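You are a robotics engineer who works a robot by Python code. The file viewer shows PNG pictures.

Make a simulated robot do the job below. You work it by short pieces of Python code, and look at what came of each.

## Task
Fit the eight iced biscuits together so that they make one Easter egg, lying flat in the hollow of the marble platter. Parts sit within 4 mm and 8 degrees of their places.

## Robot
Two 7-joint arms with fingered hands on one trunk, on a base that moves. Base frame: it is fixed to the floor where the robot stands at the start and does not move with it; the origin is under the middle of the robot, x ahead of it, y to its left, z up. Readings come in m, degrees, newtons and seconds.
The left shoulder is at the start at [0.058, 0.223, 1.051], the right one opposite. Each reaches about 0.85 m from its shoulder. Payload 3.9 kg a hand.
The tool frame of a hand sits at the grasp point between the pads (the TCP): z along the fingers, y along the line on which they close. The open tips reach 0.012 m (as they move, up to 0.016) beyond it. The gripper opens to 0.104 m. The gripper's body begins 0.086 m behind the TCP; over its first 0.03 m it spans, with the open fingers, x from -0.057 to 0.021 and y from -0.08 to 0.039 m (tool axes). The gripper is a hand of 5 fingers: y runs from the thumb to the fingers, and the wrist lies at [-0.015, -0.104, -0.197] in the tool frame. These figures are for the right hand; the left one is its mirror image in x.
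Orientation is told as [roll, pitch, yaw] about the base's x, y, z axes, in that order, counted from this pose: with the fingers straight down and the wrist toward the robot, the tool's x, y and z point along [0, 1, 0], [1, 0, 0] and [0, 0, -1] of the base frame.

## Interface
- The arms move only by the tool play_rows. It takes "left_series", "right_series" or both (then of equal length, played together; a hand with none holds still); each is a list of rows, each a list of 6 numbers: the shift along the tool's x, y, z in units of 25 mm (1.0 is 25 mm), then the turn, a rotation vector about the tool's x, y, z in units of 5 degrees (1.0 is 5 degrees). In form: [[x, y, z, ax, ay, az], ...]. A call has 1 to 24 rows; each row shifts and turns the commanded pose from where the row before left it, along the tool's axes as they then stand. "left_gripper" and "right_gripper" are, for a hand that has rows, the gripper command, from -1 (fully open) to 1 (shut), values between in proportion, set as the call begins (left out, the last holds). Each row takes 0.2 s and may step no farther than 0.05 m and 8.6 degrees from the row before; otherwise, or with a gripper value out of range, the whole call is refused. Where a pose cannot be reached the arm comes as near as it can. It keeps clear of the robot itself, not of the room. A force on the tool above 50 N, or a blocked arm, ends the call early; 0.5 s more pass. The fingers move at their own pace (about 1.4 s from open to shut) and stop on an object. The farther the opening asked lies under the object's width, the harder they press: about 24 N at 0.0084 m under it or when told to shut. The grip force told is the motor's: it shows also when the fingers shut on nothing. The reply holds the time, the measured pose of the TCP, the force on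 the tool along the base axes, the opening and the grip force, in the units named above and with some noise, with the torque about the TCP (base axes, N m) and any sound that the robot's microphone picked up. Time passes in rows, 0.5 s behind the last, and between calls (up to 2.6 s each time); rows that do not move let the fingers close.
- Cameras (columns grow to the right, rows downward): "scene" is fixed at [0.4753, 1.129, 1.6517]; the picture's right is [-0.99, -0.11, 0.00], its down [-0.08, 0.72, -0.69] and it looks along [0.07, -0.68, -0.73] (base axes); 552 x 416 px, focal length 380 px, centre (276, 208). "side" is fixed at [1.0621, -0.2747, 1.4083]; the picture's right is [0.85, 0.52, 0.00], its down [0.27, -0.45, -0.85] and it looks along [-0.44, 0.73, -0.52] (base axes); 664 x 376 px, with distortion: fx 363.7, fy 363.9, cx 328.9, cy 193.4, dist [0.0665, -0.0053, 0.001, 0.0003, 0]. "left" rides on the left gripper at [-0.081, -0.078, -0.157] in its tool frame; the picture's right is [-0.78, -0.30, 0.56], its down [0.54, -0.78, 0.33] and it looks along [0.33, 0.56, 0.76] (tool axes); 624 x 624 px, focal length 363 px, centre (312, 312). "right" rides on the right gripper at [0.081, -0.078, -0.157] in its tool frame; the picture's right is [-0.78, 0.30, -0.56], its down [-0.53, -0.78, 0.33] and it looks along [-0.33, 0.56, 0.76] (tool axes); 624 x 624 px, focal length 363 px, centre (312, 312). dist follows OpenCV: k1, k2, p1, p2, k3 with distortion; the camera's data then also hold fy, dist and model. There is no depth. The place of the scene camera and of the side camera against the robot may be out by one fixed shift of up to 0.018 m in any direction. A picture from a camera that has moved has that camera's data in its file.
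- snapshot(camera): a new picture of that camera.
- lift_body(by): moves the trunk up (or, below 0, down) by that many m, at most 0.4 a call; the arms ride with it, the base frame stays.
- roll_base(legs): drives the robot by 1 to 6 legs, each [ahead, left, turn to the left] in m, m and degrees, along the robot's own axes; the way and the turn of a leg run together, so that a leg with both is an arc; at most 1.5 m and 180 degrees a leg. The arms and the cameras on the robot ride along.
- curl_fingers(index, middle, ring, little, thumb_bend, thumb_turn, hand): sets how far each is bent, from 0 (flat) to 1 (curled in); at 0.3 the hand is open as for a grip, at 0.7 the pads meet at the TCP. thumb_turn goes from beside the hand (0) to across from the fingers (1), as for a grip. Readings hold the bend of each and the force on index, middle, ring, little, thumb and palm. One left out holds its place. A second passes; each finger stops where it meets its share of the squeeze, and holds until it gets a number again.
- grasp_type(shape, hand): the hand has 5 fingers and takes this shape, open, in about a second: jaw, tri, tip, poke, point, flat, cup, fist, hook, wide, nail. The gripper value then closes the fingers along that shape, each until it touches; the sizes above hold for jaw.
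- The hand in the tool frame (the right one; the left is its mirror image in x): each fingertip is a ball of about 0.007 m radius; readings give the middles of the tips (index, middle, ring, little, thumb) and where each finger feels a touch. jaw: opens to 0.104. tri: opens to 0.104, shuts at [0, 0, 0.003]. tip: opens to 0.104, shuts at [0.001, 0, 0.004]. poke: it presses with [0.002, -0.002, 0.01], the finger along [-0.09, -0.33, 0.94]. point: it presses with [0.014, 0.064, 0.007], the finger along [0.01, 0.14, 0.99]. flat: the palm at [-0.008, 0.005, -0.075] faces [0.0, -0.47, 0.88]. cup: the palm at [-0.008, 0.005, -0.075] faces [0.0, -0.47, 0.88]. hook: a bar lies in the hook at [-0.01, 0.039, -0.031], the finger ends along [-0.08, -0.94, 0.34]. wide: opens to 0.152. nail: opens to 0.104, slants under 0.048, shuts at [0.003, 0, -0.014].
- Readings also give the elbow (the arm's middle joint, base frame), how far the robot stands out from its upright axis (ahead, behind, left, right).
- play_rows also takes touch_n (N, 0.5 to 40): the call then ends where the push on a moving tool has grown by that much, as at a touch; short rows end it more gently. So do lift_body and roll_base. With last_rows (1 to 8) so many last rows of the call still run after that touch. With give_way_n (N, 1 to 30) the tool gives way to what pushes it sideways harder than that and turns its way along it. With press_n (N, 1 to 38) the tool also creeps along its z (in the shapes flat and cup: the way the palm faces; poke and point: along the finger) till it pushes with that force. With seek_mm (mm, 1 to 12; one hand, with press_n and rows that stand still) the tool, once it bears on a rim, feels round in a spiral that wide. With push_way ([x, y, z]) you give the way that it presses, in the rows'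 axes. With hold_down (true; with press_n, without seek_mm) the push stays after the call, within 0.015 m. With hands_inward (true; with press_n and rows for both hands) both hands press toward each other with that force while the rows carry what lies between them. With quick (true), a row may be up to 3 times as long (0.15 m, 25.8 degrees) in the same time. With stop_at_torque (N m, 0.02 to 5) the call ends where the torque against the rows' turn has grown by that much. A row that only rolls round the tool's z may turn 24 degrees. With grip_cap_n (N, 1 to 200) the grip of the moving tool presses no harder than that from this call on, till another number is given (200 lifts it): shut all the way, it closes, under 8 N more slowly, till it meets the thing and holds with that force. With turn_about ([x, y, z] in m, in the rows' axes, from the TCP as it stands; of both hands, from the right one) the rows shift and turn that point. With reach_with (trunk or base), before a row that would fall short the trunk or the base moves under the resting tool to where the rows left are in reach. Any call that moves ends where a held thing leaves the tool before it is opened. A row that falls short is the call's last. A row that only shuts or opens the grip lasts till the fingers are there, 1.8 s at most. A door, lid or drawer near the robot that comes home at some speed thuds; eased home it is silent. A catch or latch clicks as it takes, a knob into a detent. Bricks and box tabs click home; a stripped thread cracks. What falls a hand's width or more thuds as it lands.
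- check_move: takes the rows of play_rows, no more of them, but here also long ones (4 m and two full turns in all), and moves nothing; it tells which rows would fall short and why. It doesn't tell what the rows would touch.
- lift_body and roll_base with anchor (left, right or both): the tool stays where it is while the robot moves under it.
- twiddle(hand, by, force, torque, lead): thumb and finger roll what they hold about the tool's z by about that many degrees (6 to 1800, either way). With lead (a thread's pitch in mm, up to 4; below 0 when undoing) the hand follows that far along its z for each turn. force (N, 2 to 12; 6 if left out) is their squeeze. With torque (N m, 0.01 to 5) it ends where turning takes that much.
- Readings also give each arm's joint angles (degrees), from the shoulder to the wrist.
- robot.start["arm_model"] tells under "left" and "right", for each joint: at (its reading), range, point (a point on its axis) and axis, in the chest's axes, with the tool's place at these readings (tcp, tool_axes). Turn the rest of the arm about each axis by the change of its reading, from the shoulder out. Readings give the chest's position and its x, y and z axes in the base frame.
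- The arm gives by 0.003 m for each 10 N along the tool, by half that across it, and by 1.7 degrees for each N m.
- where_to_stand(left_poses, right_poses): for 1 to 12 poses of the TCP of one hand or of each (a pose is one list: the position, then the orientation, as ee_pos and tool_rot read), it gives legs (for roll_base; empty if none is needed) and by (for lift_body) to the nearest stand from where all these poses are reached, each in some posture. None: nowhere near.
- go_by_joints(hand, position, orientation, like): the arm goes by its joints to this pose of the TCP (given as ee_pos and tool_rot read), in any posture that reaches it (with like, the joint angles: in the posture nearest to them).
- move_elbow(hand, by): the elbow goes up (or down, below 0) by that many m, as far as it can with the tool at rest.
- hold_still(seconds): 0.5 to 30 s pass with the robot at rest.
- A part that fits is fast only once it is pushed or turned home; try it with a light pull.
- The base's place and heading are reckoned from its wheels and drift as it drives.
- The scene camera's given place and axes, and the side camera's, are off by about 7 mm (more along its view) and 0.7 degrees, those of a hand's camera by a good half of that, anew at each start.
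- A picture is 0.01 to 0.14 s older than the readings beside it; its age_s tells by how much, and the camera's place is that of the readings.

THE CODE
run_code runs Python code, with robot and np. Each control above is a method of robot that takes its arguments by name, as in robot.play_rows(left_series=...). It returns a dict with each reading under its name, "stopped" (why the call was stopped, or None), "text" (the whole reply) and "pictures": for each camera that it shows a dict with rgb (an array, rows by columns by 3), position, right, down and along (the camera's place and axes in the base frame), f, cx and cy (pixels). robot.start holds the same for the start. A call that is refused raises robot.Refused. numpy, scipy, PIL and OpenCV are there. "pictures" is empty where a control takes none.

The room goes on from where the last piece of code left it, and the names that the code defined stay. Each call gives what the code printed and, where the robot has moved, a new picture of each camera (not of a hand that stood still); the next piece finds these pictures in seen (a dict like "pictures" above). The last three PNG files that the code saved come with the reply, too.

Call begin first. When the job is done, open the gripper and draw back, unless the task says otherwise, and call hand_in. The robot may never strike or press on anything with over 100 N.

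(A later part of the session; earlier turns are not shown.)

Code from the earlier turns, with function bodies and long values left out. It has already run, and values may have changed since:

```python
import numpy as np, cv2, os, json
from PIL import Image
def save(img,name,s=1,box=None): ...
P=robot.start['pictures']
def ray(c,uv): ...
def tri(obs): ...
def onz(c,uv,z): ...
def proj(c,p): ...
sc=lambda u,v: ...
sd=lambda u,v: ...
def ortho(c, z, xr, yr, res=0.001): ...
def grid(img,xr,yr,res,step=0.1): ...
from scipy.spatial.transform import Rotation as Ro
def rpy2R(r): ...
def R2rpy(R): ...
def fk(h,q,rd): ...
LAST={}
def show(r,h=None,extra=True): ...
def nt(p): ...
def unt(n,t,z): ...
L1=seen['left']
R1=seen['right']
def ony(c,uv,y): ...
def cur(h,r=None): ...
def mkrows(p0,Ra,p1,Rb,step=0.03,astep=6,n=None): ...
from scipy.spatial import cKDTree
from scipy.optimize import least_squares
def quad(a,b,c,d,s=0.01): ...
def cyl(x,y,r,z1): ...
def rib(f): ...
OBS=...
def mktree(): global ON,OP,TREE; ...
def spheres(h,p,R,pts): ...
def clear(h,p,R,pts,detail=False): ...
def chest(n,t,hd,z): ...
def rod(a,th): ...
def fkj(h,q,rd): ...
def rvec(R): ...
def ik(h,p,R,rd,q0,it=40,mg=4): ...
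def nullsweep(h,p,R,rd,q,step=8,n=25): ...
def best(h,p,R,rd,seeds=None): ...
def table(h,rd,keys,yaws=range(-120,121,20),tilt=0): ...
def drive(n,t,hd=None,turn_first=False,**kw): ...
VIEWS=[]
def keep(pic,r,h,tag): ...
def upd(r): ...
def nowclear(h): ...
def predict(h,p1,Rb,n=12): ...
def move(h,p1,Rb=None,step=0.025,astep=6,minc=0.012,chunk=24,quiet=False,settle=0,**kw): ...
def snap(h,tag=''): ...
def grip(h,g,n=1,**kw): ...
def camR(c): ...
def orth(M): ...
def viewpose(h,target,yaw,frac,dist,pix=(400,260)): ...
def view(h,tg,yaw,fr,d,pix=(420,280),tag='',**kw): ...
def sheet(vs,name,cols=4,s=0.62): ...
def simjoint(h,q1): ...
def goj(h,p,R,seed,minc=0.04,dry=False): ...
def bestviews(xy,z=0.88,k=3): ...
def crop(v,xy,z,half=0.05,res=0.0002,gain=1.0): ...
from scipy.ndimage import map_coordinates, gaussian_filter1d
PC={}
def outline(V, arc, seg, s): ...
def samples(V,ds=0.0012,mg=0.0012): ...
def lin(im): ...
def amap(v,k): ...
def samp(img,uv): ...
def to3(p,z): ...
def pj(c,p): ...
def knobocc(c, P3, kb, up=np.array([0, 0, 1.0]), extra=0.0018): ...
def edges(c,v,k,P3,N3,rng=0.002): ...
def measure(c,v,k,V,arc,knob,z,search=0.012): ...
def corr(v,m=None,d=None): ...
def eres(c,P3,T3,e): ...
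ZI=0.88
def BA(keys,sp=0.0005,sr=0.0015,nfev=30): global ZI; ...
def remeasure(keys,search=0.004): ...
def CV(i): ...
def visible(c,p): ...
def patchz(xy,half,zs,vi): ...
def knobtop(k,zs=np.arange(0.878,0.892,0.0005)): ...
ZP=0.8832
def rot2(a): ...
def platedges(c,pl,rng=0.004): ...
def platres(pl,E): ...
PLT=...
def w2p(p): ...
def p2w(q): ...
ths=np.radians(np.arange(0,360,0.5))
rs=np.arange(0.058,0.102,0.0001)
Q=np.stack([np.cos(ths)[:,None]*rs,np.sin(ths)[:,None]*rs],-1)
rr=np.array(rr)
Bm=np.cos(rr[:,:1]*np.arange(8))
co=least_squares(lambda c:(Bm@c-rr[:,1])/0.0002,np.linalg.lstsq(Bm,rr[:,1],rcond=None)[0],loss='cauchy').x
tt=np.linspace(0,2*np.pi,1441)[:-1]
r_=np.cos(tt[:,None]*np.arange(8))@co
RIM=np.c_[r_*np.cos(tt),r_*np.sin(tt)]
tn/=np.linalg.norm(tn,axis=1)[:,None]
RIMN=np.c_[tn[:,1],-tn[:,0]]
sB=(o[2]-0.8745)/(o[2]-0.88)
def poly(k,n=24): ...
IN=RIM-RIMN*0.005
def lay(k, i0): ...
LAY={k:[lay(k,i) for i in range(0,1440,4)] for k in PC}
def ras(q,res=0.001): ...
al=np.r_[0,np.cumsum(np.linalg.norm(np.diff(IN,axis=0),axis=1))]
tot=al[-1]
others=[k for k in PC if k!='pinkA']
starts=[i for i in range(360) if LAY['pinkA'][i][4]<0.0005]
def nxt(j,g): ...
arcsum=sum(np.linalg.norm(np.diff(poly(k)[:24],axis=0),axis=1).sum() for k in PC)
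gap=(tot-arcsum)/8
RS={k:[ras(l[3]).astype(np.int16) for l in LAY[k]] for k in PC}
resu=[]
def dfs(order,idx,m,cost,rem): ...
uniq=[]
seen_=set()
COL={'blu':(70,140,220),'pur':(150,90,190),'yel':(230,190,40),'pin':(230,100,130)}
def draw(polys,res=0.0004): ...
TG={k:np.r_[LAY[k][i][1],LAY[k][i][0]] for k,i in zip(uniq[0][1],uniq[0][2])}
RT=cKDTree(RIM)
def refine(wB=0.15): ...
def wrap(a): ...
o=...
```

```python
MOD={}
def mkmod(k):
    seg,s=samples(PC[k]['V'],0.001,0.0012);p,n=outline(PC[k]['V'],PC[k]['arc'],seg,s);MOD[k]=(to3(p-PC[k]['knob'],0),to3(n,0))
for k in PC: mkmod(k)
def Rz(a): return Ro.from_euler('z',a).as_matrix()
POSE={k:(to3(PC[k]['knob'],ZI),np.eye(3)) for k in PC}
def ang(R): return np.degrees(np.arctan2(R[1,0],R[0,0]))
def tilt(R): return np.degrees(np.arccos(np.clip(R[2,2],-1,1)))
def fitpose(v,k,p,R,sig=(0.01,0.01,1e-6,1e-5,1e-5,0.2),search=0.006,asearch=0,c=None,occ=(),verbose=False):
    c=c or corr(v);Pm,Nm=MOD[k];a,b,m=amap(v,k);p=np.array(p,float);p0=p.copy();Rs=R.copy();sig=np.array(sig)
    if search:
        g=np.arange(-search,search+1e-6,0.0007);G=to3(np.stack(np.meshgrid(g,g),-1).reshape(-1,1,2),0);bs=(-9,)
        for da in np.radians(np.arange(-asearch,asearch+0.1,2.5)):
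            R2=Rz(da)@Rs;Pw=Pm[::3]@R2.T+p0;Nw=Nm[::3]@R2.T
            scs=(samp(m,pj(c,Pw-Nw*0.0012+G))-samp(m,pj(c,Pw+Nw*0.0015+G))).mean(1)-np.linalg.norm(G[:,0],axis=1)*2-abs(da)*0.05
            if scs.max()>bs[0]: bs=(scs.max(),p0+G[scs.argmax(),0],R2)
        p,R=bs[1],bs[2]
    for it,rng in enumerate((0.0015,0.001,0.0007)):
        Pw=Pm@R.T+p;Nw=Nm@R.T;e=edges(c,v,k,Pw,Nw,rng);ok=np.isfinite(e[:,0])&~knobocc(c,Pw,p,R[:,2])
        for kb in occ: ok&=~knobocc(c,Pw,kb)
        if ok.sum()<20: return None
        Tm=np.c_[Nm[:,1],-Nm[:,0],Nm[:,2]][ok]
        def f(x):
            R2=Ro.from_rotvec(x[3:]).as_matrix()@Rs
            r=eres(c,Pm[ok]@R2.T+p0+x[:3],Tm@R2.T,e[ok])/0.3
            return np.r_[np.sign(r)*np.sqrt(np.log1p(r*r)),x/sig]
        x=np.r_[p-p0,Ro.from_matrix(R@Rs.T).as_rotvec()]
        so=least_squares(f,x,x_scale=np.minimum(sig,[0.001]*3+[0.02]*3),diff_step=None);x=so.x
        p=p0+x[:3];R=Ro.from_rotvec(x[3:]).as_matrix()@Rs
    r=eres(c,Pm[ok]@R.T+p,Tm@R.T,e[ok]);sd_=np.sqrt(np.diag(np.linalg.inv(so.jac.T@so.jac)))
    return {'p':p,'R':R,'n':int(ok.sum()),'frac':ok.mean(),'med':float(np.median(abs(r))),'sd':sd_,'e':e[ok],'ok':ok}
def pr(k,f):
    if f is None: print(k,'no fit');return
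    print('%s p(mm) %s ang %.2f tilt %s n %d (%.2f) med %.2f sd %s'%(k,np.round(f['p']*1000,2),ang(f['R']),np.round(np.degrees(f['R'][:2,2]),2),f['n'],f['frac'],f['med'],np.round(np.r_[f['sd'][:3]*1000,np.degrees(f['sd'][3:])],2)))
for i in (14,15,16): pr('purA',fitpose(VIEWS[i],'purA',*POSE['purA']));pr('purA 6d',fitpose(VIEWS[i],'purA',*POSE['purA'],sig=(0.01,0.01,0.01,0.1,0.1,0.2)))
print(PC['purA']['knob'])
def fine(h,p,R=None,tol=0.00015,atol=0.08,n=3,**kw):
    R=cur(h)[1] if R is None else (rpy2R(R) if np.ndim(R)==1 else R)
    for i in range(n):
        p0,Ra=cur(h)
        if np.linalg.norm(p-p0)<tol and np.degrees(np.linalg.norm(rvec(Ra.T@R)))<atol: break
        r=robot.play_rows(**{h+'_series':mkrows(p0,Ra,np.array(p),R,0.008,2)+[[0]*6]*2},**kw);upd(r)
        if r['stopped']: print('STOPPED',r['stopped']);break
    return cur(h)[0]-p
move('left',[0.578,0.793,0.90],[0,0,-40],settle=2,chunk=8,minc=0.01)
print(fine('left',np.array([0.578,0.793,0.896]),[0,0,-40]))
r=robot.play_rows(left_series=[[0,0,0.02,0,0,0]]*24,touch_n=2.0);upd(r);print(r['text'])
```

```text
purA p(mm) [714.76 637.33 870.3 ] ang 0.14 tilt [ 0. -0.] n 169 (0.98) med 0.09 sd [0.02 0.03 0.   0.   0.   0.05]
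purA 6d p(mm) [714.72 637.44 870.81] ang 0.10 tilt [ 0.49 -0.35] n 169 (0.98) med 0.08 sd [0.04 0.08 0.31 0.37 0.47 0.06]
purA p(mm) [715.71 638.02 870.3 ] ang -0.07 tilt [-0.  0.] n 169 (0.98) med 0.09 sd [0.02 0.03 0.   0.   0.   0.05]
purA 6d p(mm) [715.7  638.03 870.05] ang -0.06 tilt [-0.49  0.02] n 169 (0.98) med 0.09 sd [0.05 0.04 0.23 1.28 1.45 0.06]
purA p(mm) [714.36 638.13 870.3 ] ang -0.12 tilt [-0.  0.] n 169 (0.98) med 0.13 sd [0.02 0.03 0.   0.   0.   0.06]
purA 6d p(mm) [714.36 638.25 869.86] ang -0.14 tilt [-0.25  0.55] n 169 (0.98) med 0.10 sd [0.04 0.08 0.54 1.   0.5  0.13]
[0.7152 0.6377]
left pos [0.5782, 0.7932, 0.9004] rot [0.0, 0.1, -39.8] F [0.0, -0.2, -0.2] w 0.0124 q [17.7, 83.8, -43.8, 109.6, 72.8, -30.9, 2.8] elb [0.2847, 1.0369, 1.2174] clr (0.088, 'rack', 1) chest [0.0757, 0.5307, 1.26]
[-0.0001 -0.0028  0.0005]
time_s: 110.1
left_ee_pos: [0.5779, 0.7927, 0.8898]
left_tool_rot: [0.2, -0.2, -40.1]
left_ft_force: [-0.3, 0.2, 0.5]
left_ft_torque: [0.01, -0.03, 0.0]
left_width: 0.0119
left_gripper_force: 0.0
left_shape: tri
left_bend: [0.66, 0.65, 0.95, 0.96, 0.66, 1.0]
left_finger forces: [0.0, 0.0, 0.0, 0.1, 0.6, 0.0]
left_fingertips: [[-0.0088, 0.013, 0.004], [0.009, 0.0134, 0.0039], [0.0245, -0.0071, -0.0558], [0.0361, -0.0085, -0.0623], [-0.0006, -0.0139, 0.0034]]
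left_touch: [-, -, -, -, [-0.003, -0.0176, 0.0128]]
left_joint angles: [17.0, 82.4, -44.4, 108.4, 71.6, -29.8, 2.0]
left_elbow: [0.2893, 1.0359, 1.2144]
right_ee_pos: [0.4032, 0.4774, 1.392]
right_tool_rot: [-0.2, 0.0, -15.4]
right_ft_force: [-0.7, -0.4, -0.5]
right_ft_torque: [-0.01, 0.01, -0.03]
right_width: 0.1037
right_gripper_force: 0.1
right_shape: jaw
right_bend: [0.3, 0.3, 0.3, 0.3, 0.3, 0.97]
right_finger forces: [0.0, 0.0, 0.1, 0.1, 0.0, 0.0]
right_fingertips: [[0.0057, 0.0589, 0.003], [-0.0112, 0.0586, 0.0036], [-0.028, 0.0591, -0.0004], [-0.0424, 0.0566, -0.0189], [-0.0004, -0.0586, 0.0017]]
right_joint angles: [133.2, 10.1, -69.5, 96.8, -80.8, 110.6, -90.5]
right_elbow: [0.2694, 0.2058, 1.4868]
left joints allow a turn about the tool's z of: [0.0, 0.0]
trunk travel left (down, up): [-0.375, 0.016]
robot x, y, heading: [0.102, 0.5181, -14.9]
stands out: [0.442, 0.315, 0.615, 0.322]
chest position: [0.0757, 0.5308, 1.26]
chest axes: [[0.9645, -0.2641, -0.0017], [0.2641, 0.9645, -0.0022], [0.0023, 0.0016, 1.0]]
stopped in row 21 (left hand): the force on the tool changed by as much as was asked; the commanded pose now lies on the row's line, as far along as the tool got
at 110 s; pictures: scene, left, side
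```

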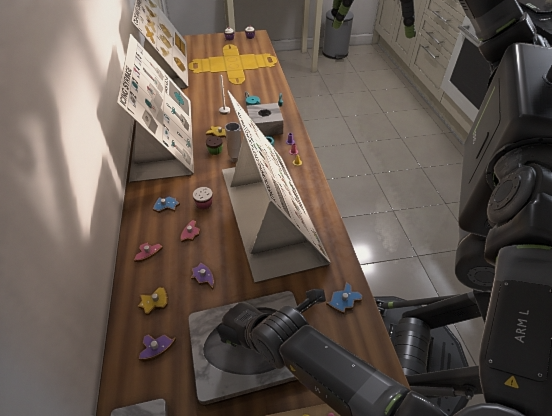

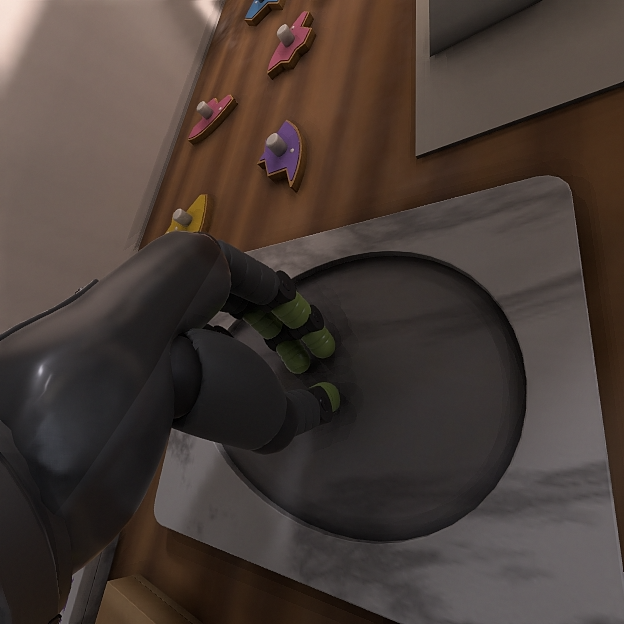

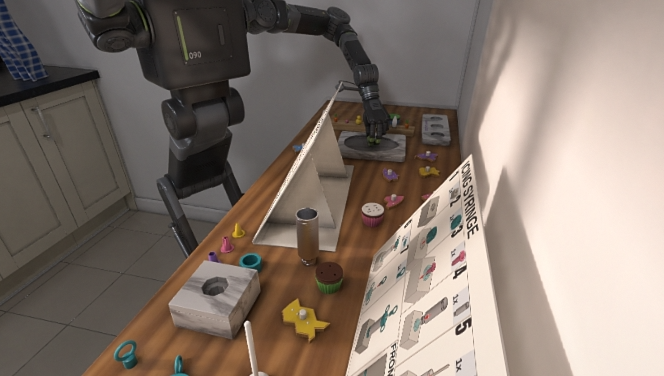

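```python
def rel(h,d,w=(0,0,0),n=1,settle=2,**kw):
    p0,Ra=cur(h);Rb=Ro.from_rotvec(np.radians(w)).as_matrix()@Ra
    r=robot.play_rows(**{h+'_series':mkrows(p0,Ra,p0+np.array(d),Rb,n=n)+[[0]*6]*settle},**kw);upd(r);return r
r=rel('left',[0,0,0.03],n=4);p00=cur('left')[0];print(p00,r['left_tool_rot'])
cum=np.zeros(3)
for d in [(0,0,0),(0,0,0),(1,0,0),(1,0,0),(0,0,0),(-0.5,0,0),(-0.5,0,0),(-0.5,0,0),(0,1,0),(0,1,0),(0,0,0),(0,-0.5,0),(0,-0.5,0),(0,-0.5,0),(0,0,-2),(0,0,-2),(0,0,0),(0,0,0)]:
    cum+=d;r=rel('left',np.array(d)/1000);print(cum,np.round((cur('left')[0]-p00)*1000,1),r['left_tool_rot'],r['left_joint angles'],r['chest position'],r['time_s'])
```

```text
[0.577  0.7937 0.9191] [0.3, -0.3, -40.1]
[0. 0. 0.] [ 2.4 -0.1 -1.7] [0.2, -0.3, -40.1] [18.3, 85.8, -42.9, 111.3, 74.8, -31.6, 2.3] [0.0756, 0.5307, 1.26] 112.9
[0. 0. 0.] [ 2.4 -0.2 -1.7] [0.2, -0.3, -40.1] [18.3, 85.8, -42.9, 111.3, 74.8, -31.6, 2.3] [0.0756, 0.5307, 1.26] 113.6
[1. 0. 0.] [ 2.9 -0.1 -1.8] [0.2, -0.2, -40.1] [18.3, 85.7, -42.9, 111.2, 74.8, -31.7, 2.1] [0.0756, 0.5307, 1.26] 114.3
[2. 0. 0.] [ 2.2 -1.8 -0.2] [0.3, -0.2, -40.1] [18.6, 85.5, -42.7, 111.1, 74.8, -32.1, 2.1] [0.0756, 0.5307, 1.26] 115.0
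[2. 0. 0.] [ 2.3 -1.8 -0.2] [0.2, -0.3, -40.1] [18.6, 85.5, -42.7, 111.1, 74.9, -32.1, 2.1] [0.0756, 0.5307, 1.26] 115.7
[1.5 0.  0. ] [ 1.9 -1.8 -1. ] [0.3, -0.3, -40.1] [18.5, 85.4, -42.8, 111.1, 74.6, -31.9, 2.2] [0.0756, 0.5307, 1.26] 116.4
[1. 0. 0.] [ 1.1 -2.1 -0.5] [0.2, -0.3, -40.1] [18.5, 85.6, -42.8, 111.3, 74.7, -31.9, 2.4] [0.0756, 0.5307, 1.26] 117.1
[0.5 0.  0. ] [ 1.2 -1.9 -0.5] [0.3, -0.3, -40.1] [18.5, 85.6, -42.8, 111.2, 74.7, -31.9, 2.3] [0.0756, 0.5307, 1.26] 117.8
[0.5 1.  0. ] [ 1.2 -1.  -1. ] [0.2, -0.3, -40.1] [18.3, 85.8, -42.8, 111.3, 74.9, -31.6, 2.2] [0.0756, 0.5307, 1.26] 118.5
[0.5 2.  0. ] [ 1.7  0.7 -0.8] [0.3, -0.3, -40.1] [18.3, 85.9, -42.8, 111.1, 75.2, -31.5, 1.8] [0.0757, 0.5307, 1.26] 119.3
[0.5 2.  0. ] [ 1.2  0.6 -0.8] [0.3, -0.2, -40.1] [18.3, 86.0, -42.9, 111.2, 75.1, -31.5, 1.9] [0.0756, 0.5307, 1.26] 120.0
[0.5 1.5 0. ] [ 1.3  0.5 -0.8] [0.3, -0.3, -40.1] [18.3, 86.0, -42.9, 111.2, 75.1, -31.5, 1.9] [0.0756, 0.5307, 1.26] 120.7
[0.5 1.  0. ] [ 1.8 -1.3 -0.5] [0.2, -0.3, -40.1] [18.3, 85.9, -42.8, 111.4, 74.8, -31.6, 2.3] [0.0756, 0.5307, 1.26] 121.4
[0.5 0.5 0. ] [ 1.  -1.   0.1] [0.2, -0.3, -40.1] [18.4, 85.7, -42.8, 111.2, 74.8, -31.7, 2.2] [0.0757, 0.5307, 1.26] 122.1
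[ 0.5  0.5 -2. ] [ 0.3 -1.2 -2.6] [0.3, -0.3, -40.1] [18.2, 85.6, -42.9, 111.2, 74.5, -31.5, 2.3] [0.0757, 0.5307, 1.26] 122.8
[ 0.5  0.5 -4. ] [ 0.8 -1.  -4. ] [0.3, -0.3, -40.1] [18.1, 85.3, -43.0, 110.9, 74.3, -31.4, 2.3] [0.0757, 0.5307, 1.26] 123.6
[ 0.5  0.5 -4. ] [ 0.7 -1.  -4. ] [0.2, -0.3, -40.1] [18.1, 85.4, -43.0, 110.9, 74.3, -31.4, 2.3] [0.0756, 0.5307, 1.26] 124.3
[ 0.5  0.5 -4. ] [ 0.8 -1.  -3.9] [0.3, -0.3, -40.1] [18.1, 85.4, -43.0, 110.9, 74.3, -31.4, 2.3] [0.0756, 0.5307, 1.26] 125.0
at 125 s; pictures: scene, left, side
```

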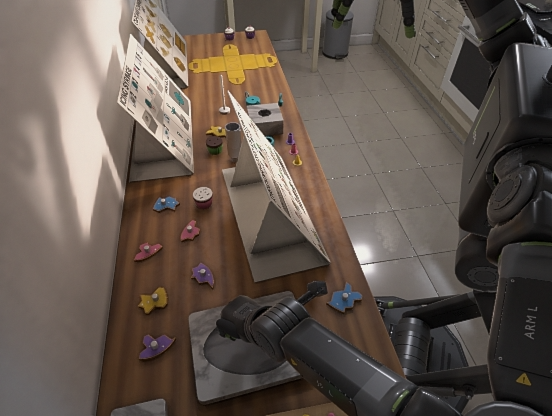

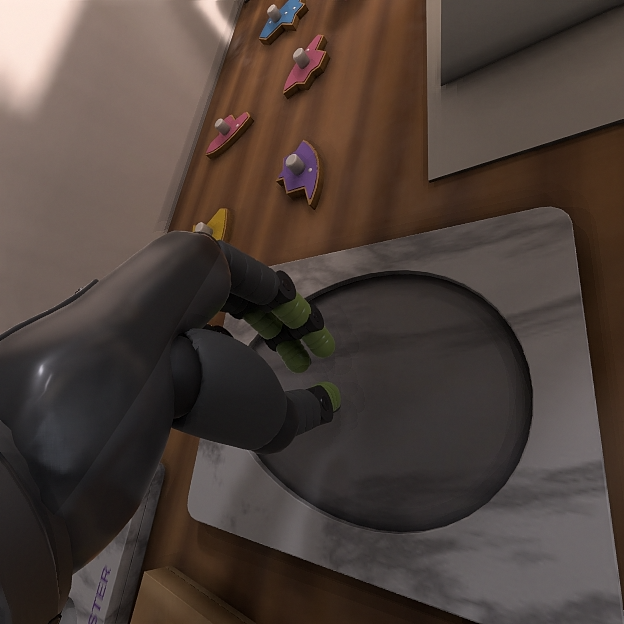

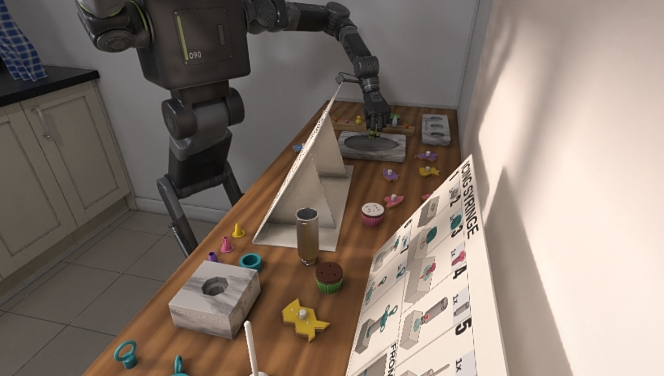

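```python
for i in range(5):
    r=robot.hold_still(seconds=1.0);upd(r);print('hold',np.round((cur('left')[0]-p00)*1000,1),r['left_tool_rot'])
for d in [(2,0,0),(0,2,0),(-2,0,0),(0,-2,0),(0,0,-3),(0,0,3),(1,1,0),(-1,-1,0)]:
    cum+=d;r=rel('left',np.array(d)/1000,n=6,settle=0);a=(cur('left')[0]-p00)*1000-cum;o=[np.round(a,1)]
    for j in range(3): r=robot.hold_still(seconds=1.0);upd(r);o.append(np.round((cur('left')[0]-p00)*1000-cum,1))
    print(d,*o,r['left_tool_rot'])
```

```text
hold [ 0.7 -1.  -3.9] [0.3, -0.3, -40.1]
hold [ 0.7 -1.  -3.9] [0.3, -0.3, -40.1]
hold [ 0.8 -1.  -3.9] [0.3, -0.3, -40.1]
hold [ 0.8 -1.  -3.9] [0.3, -0.3, -40.1]
hold [ 0.7 -1.  -3.9] [0.3, -0.3, -40.1]
(2, 0, 0) [ 1.  -2.7 -2.4] [ 1.3 -2.8 -2.5] [ 1.3 -2.7 -2.5] [ 1.3 -2.7 -2.5] [0.3, -0.3, -40.1]
(0, 2, 0) [ 1.1 -1.  -0.5] [ 1.3 -1.  -0.4] [ 1.3 -1.  -0.4] [ 1.3 -1.  -0.4] [0.3, -0.3, -40.1]
(-2, 0, 0) [ 2.2 -1.5 -0.7] [ 1.9 -1.5 -0.8] [ 1.9 -1.6 -0.8] [ 1.9 -1.6 -0.8] [0.3, -0.3, -40.1]
(0, -2, 0) [ 0.4 -1.1 -0.6] [ 0.3 -1.2 -0.7] [ 0.3 -1.1 -0.7] [ 0.3 -1.1 -0.7] [0.3, -0.3, -40.1]
(0, 0, -3) [ 0.9 -1.4 -1.1] [ 0.5 -1.4 -1.1] [ 0.5 -1.4 -1. ] [ 0.5 -1.5 -1. ] [0.3, -0.3, -40.1]
(0, 0, 3) [ 0.5 -2.2 -0.6] [ 0.5 -2.1 -0.6] [ 0.5 -2.1 -0.6] [ 0.5 -2.1 -0.6] [0.3, -0.3, -40.1]
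(1, 1, 0) [ 0.  -1.5 -0.8] [-0.1 -1.3 -0.8] [-0.1 -1.4 -0.8] [-0.1 -1.4 -0.8] [0.3, -0.3, -40.1]
(-1, -1, 0) [ 2.4 -0.9 -1.4] [ 2.5 -1.1 -1.2] [ 2.5 -1.1 -1.3] [ 2.5 -1.  -1.3] [0.3, -0.3, -40.1]
at 166 s; pictures: scene, side
```

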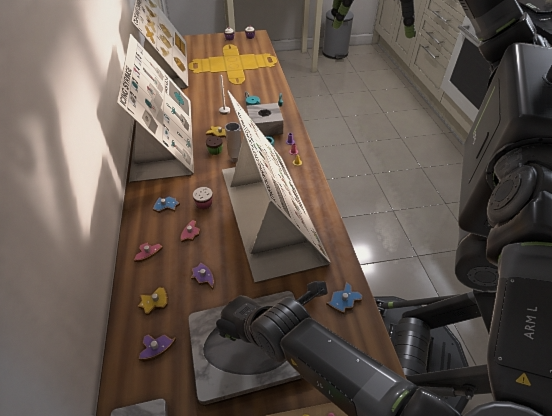

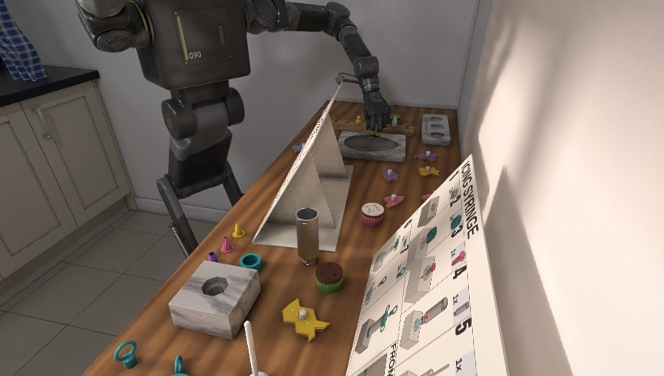

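```python
rng_=np.random.default_rng(0)
for stp,n in [(0.02,20),(0.05,10),(0.1,5),(0.1,1),(0.2,1),(0.4,1),(1,1)]:
    E=[]
    for i in range(6):
        a=rng_.uniform(0,6.28);d=np.array([np.cos(a),np.sin(a),0])*stp*n/1000;p0=cur('left')[0]
        r=rel('left',d,n=n,settle=2);E.append((cur('left')[0]-p0-d)*1000)
    E=np.array(E);print(stp,n,'rms err',np.round(np.sqrt((E**2).mean(0)),2),'max',np.round(abs(E).max(),2))
print(cur('left')[0])
```

```text
0.02 20 rms err [0.29 0.3  0.  ] max 0.47
0.05 10 rms err [0.39 0.31 0.  ] max 0.5
0.1 5 rms err [0.56 0.37 1.18] max 2.2
0.1 1 rms err [0.31 0.15 0.07] max 0.56
0.2 1 rms err [0.38 0.31 0.18] max 0.7
0.4 1 rms err [0.2  0.85 0.45] max 1.96
1 1 rms err [1.25 0.95 0.56] max 2.36
[0.5765 0.7921 0.914 ]
at 234 s; pictures: scene, side
```

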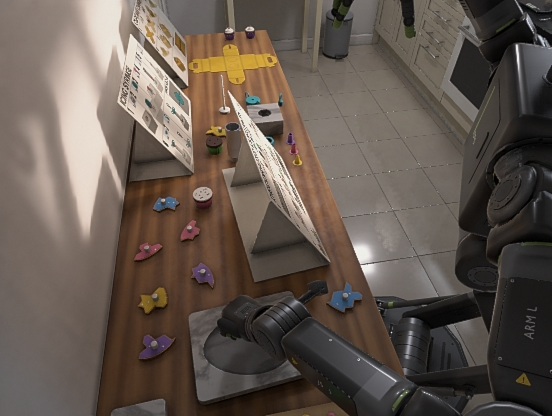

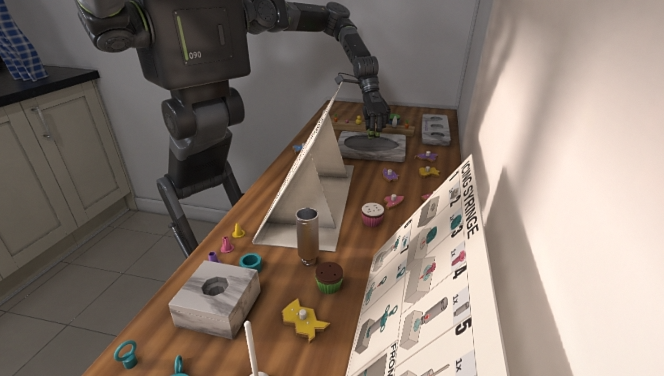

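```python
rel('left',[0,0,0.02],n=3)
for by in (-0.003,-0.003,-0.006,0.006,0.006,-0.001,0.001):
    p0=cur('left')[0];c0=np.array(LAST['chest position'])
    try:
        r=robot.lift_body(by=by);upd(r);print('lift',by,np.round((cur('left')[0]-p0)*1000,1),np.round((np.array(r['chest position'])-c0)*1000,1),r['left_tool_rot'],r['time_s'],r['stopped'])
    except robot.Refused as e: print(by,e)
for i in range(3):
    p0=cur('left')[0];r=robot.play_rows(left_series=[[0]*6],press_n=1.0);upd(r);print('press',np.round((cur('left')[0]-p0)*1000,1),r['left_ee_pos'],r['left_ft_force'],r['time_s'],r['stopped'])
    if cur('left')[0][2]<0.905:break
```

```text
lift -0.003 [-1.6 -1.  -0.4] [ 0.  -0.3 -3. ] [0.3, -0.3, -40.2] 235.8 None
lift -0.003 [ 1.  -1.2 -4.6] [-0.4  0.3 -1.5] [0.3, -0.2, -40.2] 236.7 None
lift -0.006 [ 0.4  0.3 -5.9] [-1.8 -0.3 -5.9] [0.3, -0.3, -40.2] 237.6 None
lift 0.006 [-1.2 -0.6  6.3] [ 2.3 -0.7  5. ] [0.2, -0.2, -40.2] 238.3 None
lift 0.006 [1.3 1.1 5. ] [0.3 1.2 4.4] [0.3, -0.2, -40.2] 239.0 None
lift -0.001 [0.  1.3 0.8] [ 0.   0.1 -0.1] [0.3, -0.2, -40.2] 239.7 None
lift 0.001 [ 0.2 -1.7  0. ] [0. 0. 0.] [0.2, -0.3, -40.2] 240.3 None
press [ 0.   0.1 -0.1] [0.5776, 0.7912, 0.9337] [0.4, 0.2, 0.0] 240.7 None
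press [0.  0.1 0. ] [0.5776, 0.7913, 0.9337] [0.8, -0.3, 0.8] 241.1 None
press [-0.4  1.1 -1.9] [0.5772, 0.7924, 0.9318] [0.4, -0.5, 0.7] 241.7 None
at 242 s; pictures: scene, left, side
```

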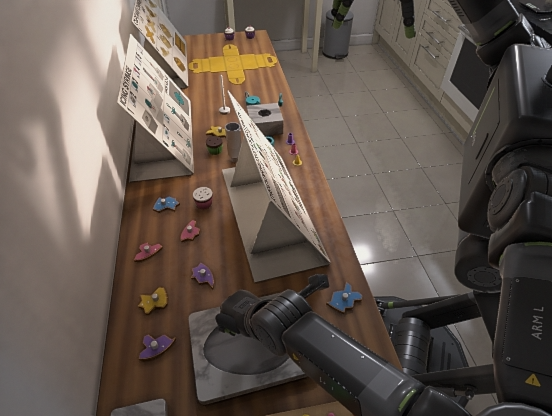

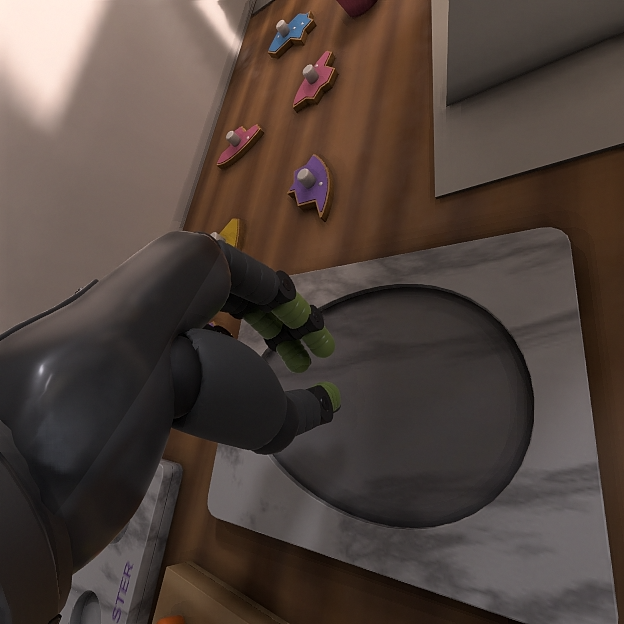

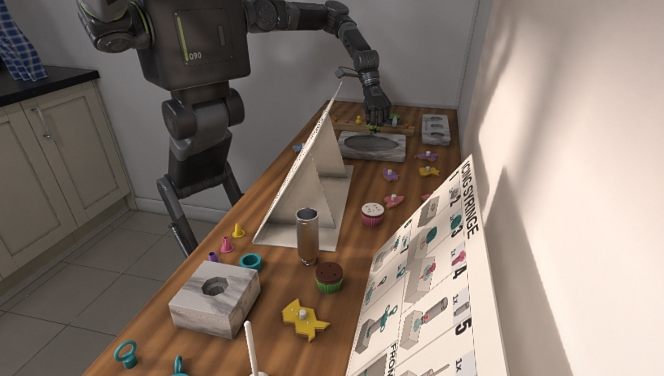

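```python
def fine(h,p,R=None,tol=0.0006,ztol=None,atol=0.25,n=14,gain=0.4,verbose=False,**kw):
    R=cur(h)[1] if R is None else (rpy2R(R) if np.ndim(R)==1 else R);p=np.array(p,float);ztol=ztol or tol
    for i in range(n):
        p0,Ra=cur(h);e=p-p0;w=rvec(R@Ra.T)
        if np.linalg.norm(e[:2])<tol and abs(e[2])<ztol and np.degrees(np.linalg.norm(w))<atol: break
        m=np.linalg.norm(e);d=e*gain if m<0.0025 else e*(1-0.001/m)
        if np.linalg.norm(d)<0.00025: d*=0.00025/max(np.linalg.norm(d),1e-9)
        r=robot.play_rows(**{h+'_series':mkrows(p0,Ra,p0+d,Ro.from_rotvec(w*0.8).as_matrix()@Ra,0.004,2)+[[0]*6]*2},**kw);upd(r)
        if verbose: print(np.round((cur(h)[0]-p)*1000,1),r[h+'_ft_force'])
        if r['stopped']: print('STOPPED',r['stopped']);break
    return np.round((cur(h)[0]-p)*1000,2),i
GOFF=np.array([0,0.001,0]);GZ=0.0136
def grasp_pos(k,psi):
    R=rpy2R([0,0,psi]);return POSE[k][0]+[0,0,GZ]-R@GOFF
def look(k,h='left',z=None,tag='look',**kw):
    robot.hold_still(seconds=0.5);v=snap(h,tag);f=fitpose(v,k,*POSE[k],**kw);pr(k,f)
    if f is not None and f['frac']>0.3: POSE[k]=(f['p'],f['R'])
    return v,f
def zoom(v,name='a.png',box=(200,260,440,500),s=4,fits=(),gain=1.5):
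    im=cv2.resize(np.clip(v['rgb'][box[1]:box[3],box[0]:box[2]]*gain,0,255).astype(np.uint8),None,fx=s,fy=s,interpolation=cv2.INTER_CUBIC)
    for k,(p,R) in fits:
        uv=(proj(corr(v),MOD[k][0]@R.T+p)-box[:2])*s
        for u in uv[::2]: cv2.circle(im,(int(u[0]),int(u[1])),1,(0,255,0),-1)
    if name: Image.fromarray(im).save(name)
    return im
k='purA';psi=-5
move('left',cur('left')[0]+[0,0,0.02],quiet=True)
grip('left',0.42)
g=grasp_pos(k,psi)
move('left',g+[0,0,0.06],[0,0,psi],chunk=6)
move('left',g+[0,0,0.03],[0,0,psi],settle=2)
v,f=look(k);zoom(v,fits=[(k,POSE[k])]);print(LAST['left_width'],LAST['left_fingertips'])
```

```text
left pos [0.7138, 0.6381, 0.9428] rot [0.1, 0.0, -4.8] F [0.5, -0.1, 0.1] w 0.0297 q [41.2, 38.3, -37.9, 94.1, 28.2, -78.5, 42.5] elb [0.405, 0.8729, 1.0711] clr (0.026, 'sign', 0) chest [0.0766, 0.5292, 1.2579]
left pos [0.7137, 0.6381, 0.9147] rot [0.1, 0.1, -5.0] F [-0.7, -0.4, 1.0] w 0.0297 q [38.9, 37.6, -38.4, 91.9, 26.5, -74.7, 42.6] elb [0.3944, 0.8692, 1.0618] clr (0.032, 'sign', 0) chest [0.0767, 0.529, 1.2579]
purA p(mm) [714.56 638.13 870.3 ] ang -0.04 tilt [ 0. -0.] n 129 (0.75) med 0.16 sd [0.03 0.04 0.   0.   0.   0.08]
0.0297 [[-0.009, 0.0217, 0.0045], [0.009, 0.0217, 0.0033], [0.0245, -0.0071, -0.0558], [0.0361, -0.0085, -0.0623], [-0.0002, -0.0233, 0.0027]]
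at 249 s; pictures: scene, left, side, a.png
```

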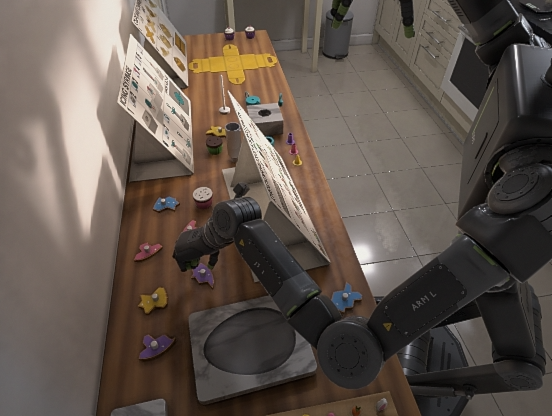

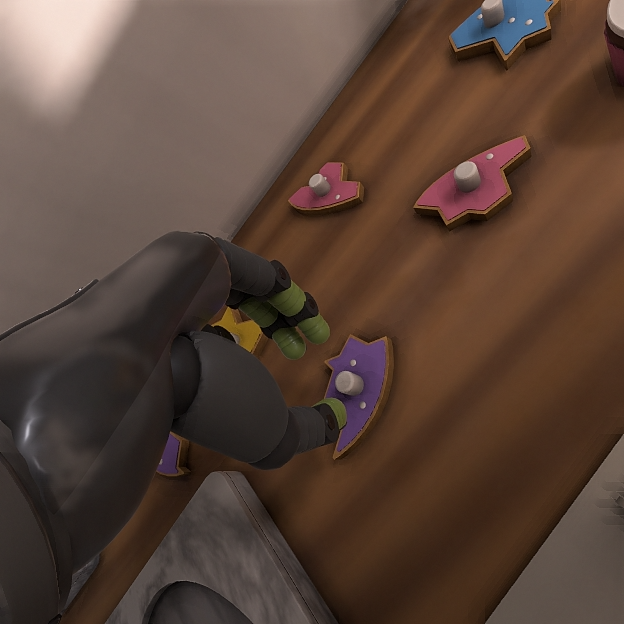

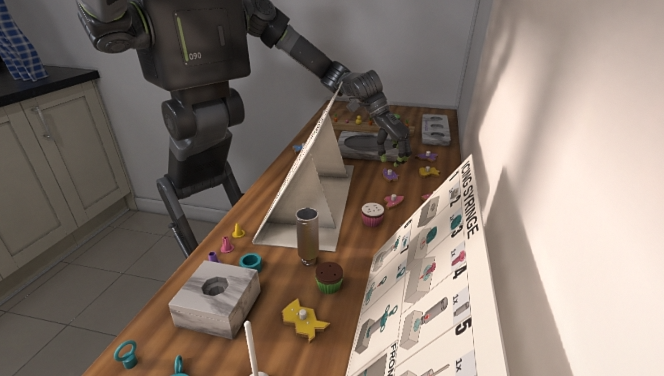

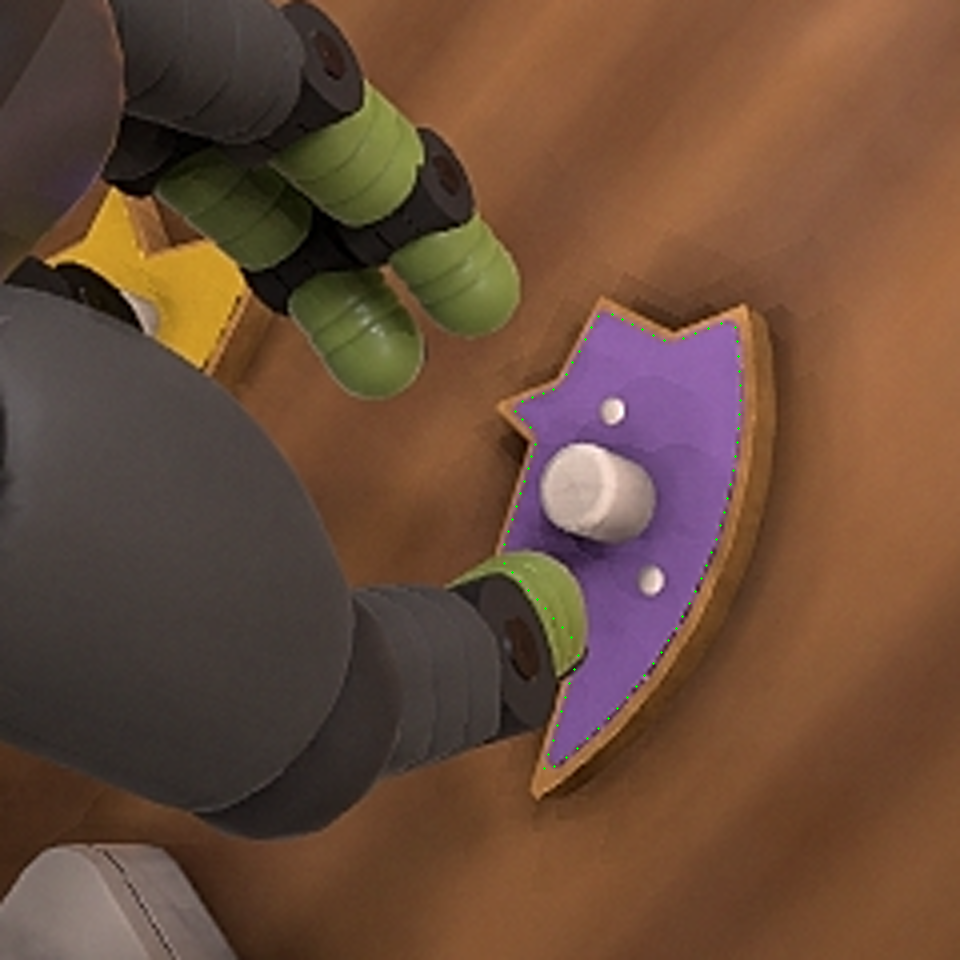

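```python
r=robot.move_elbow(hand='left',by=0.12);upd(r);print(r['left_elbow'],r['left_joint angles'],r['left_ee_pos'],nowclear('left'))
L0=dict(P['left']);L0['h']='left';L1=dict(L1);L1['h']='left'
pr('blue2 at start',fitpose(L0,'blue2',*POSE['blue2'],search=0.012));print(POSE['blue2'][0])
cL1=corr(L1);cL0=corr(L0)
print('BR',onz(cL1,(601,251),0.865),onz(cL0,(1222/2,314/2),0.865),'BL',onz(cL1,(413,476),0.865))
print('back-left',onz(CV(20),(413,165),0.865),onz(CV(23),(401,198),0.865))
print('TR',tri([(cL1,(467,90)),(R1,(186,104))]))
sheet([VIEWS[i] for i in (4,10,21,22)],'a.png',2,1)
```

```text
[0.4412, 0.8999, 1.1819] [70.1, 49.5, -87.3, 92.0, 41.9, -59.3, 67.1] [0.7137, 0.6378, 0.9148] (0.032, 'sign', 0)
blue2 at start p(mm) [376.46 668.17 870.3 ] ang 0.52 tilt [-0. -0.] n 138 (0.62) med 0.15 sd [0.05 0.06 0.   0.   0.   0.1 ]
[0.3818 0.667  0.8703]
BR [0.5706 0.1844 0.865 ] [0.5702 0.184  0.865 ] BL [0.4086 0.5708 0.865 ]
back-left [0.5905 0.6428 0.865 ] [0.591  0.6422 0.865 ]
TR (array([0.6995, 0.247 , 1.1363]), [np.float64(0.0022037467168864507), np.float64(0.0022037467168863523)])
at 250 s; pictures: scene, side, a.png
```

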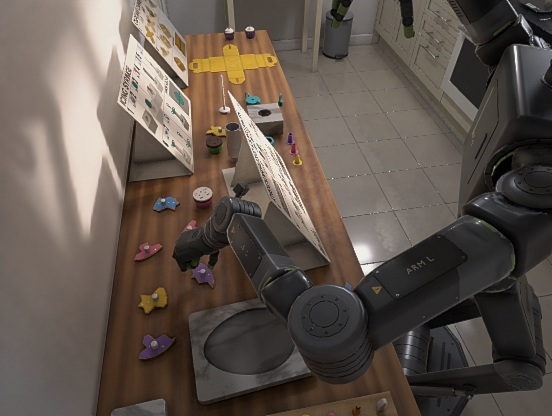

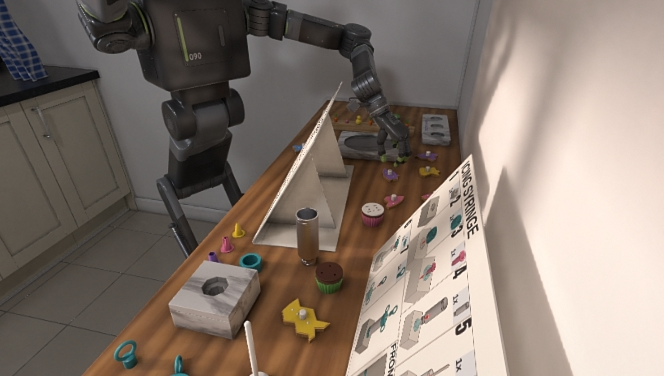

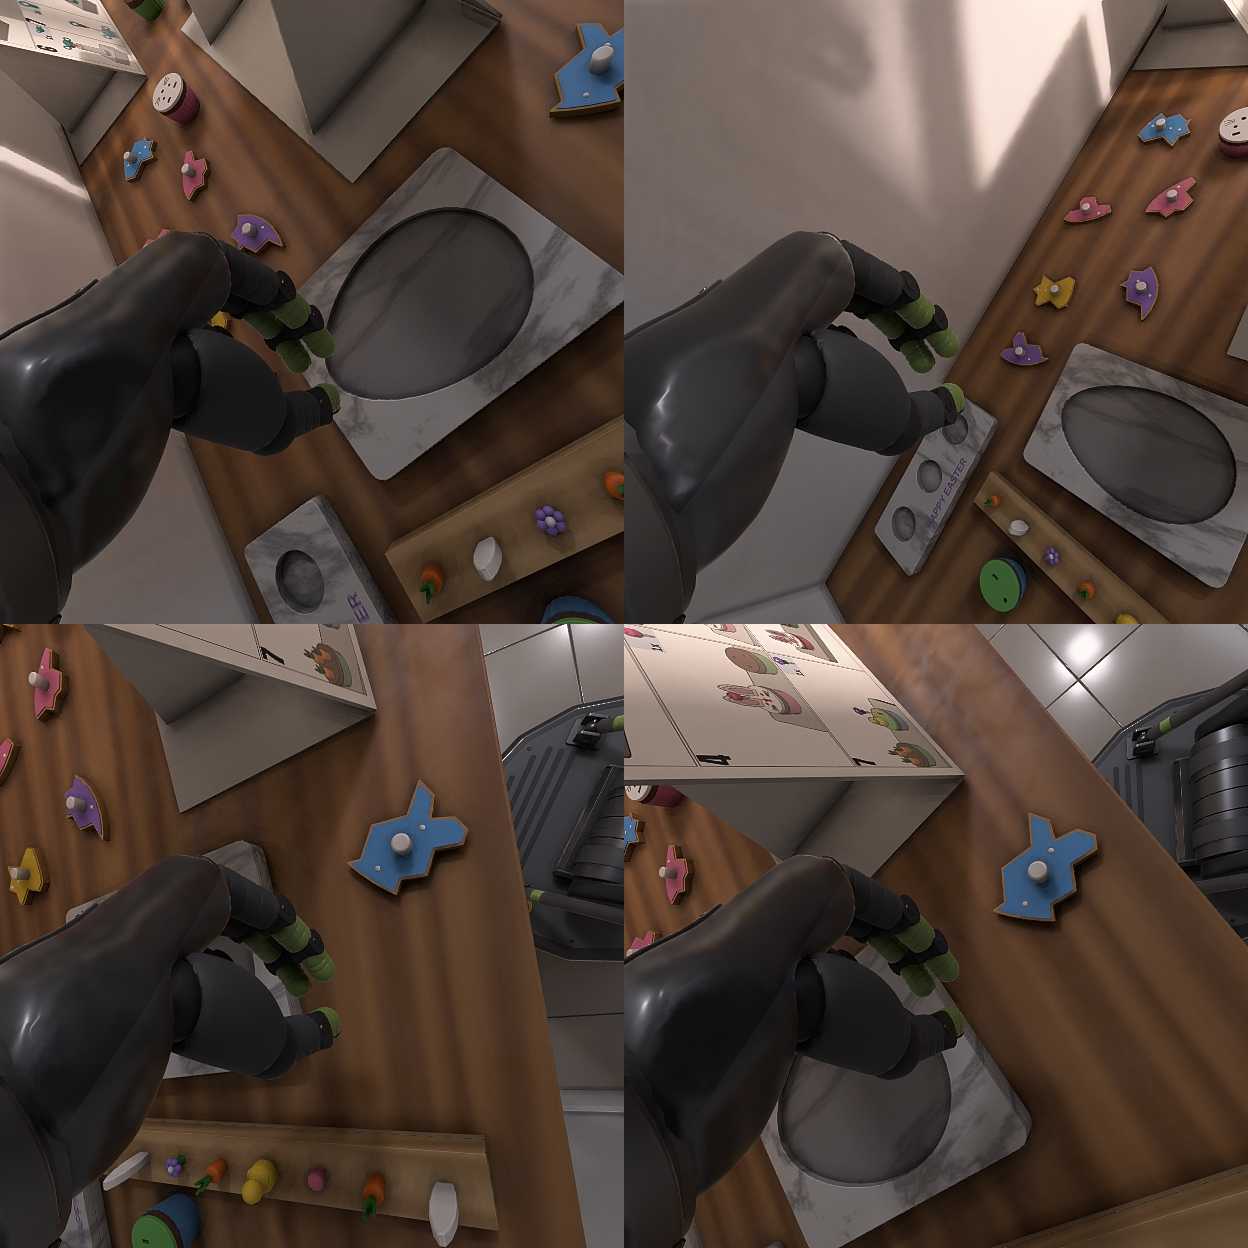

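```python
def plane(c,a,b):
    o,d1=ray(c,a);_,d2=ray(c,b);n=np.cross(d1,d2);return n/np.linalg.norm(n),o
n1,o1=plane(CV(21),(100,0),(373,85));n2,o2=plane(CV(22),(0,146),(338,149))
for z in (0.865,1.137): print(np.linalg.solve([n1,n2,[0,0,1]],[n1@o1,n2@o2,z]))
print(tri([(CV(21),(375,88)),(CV(22),(340,151))]))
ZT=0.863
BL=np.array([0.415,0.569,ZT]);BR=np.array([0.573,0.181,ZT]);TR=np.array([0.703,0.241,1.138]);TL=TR+BL-BR;print(TL)
OBS['sign']=np.vstack([quad(BR,BL,TL,TR),rib(0.2),rib(0.8)])
print('cup',tri([(CV(16),(517,52)),(CV(17),(527,176))]))
mktree();print(nowclear('left'))
g=grasp_pos(k,psi)
r=move('left',g+[0,0,0.003],[0,0,psi],step=0.005,touch_n=4,minc=0.01)
print(fine('left',g,[0,0,psi],tol=0.0008,ztol=0.0006))
v0=snap('left','pre');pr(k,fitpose(v0,k,*POSE[k]))
r=grip('left',1,grip_cap_n=8,n=8);print(r['text'][:900])
v=snap('left','grip');f=fitpose(v,k,*POSE[k],sig=(0.01,0.01,0.001,0.1,0.1,0.2),asearch=10);pr(k,f)
save(np.hstack([zoom(v0,None,s=3),zoom(v,None,s=3,fits=[(k,(f['p'],f['R']))])]),'a.png')
```

```text
[0.3999 0.5746 0.865 ]
[0.5182 0.6443 1.137 ]
(array([0.4106, 0.5781, 0.88  ]), [np.float64(0.00047087057400430554), np.float64(0.00047087057400423105)])
[0.545 0.629 1.138]
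cup (array([0.7687, 0.3977, 0.9   ]), [np.float64(9.327144358264981e-05), np.float64(9.327144358291584e-05)])
(0.019, 'sign', 0)
left pos [0.714, 0.6378, 0.8879] rot [0.1, 0.2, -5.0] F [0.0, -0.4, -0.8] w 0.0297 q [67.1, 48.0, -87.5, 89.2, 39.3, -56.7, 68.1] elb [0.4397, 0.9001, 1.1691] clr (0.032, 'sign', 0) chest [0.0762, 0.53, 1.2573]
(array([-0.57, -0.32,  0.3 ]), 5)
purA p(mm) [714.53 637.94 870.3 ] ang 0.16 tilt [-0. -0.] n 73 (0.42) med 0.24 sd [0.06 0.05 0.   0.   0.   0.18]
time_s: 258.5
left_ee_pos: [0.7132, 0.638, 0.8843]
left_tool_rot: [0.1, 0.1, -4.9]
left_ft_force: [0.4, -0.3, -0.5]
left_mean force: [-0.02, -0.05, 0.18]
left_ft_torque: [0.0, 0.0, -0.01]
left_width: 0.0036
left_gripper_force: 7.2
left_shape: tri
left_bend: [0.69, 0.7, 1.0, 1.0, 0.68, 1.0]
left_finger forces: [3.2, 4.4, 0.0, 0.0, 6.5, 0.0]
left_fingertips: [[-0.0084, 0.0081, 0.0038], [0.0087, 0.0077, 0.0035], [0.0246, -0.005, -0.0645], [0.0369, -0.0064, -0.0699], [0.0002, -0.0115, 0.0031]]
left_touch: [[-0.0049, 0.0044, 0.0041], [0.0055, 0.0044, 0.0038], -, -, [0.0003, -0.0053, 0.0026]]
left_joint angles: [66.6, 48.1, -87.4, 89.2, 38.7, -56.4, 68.4]
left_elbow: [0.4386, 0.898, 1.1661]
right_ee_pos: [0.4021, 0.4763, 1.3914]
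right_tool_rot: [-0.2, 0.1, -15.4]
right_ft_force: [-0.4, 0.2, -0.2]
right_mean force: [-0.01, 0.02, -0.01]
right_ft_torque: [-0.02, -0.02, -0.03]
right_width: 0.1037

purA p(mm) [713.67 637.56 871.53] ang 1.29 tilt [-0.98  0.1 ] n 103 (0.60) med 0.16 sd [0.22 0.15 0.36 0.71 0.73 0.51]
at 258 s; pictures: scene, left, side, a.png
```

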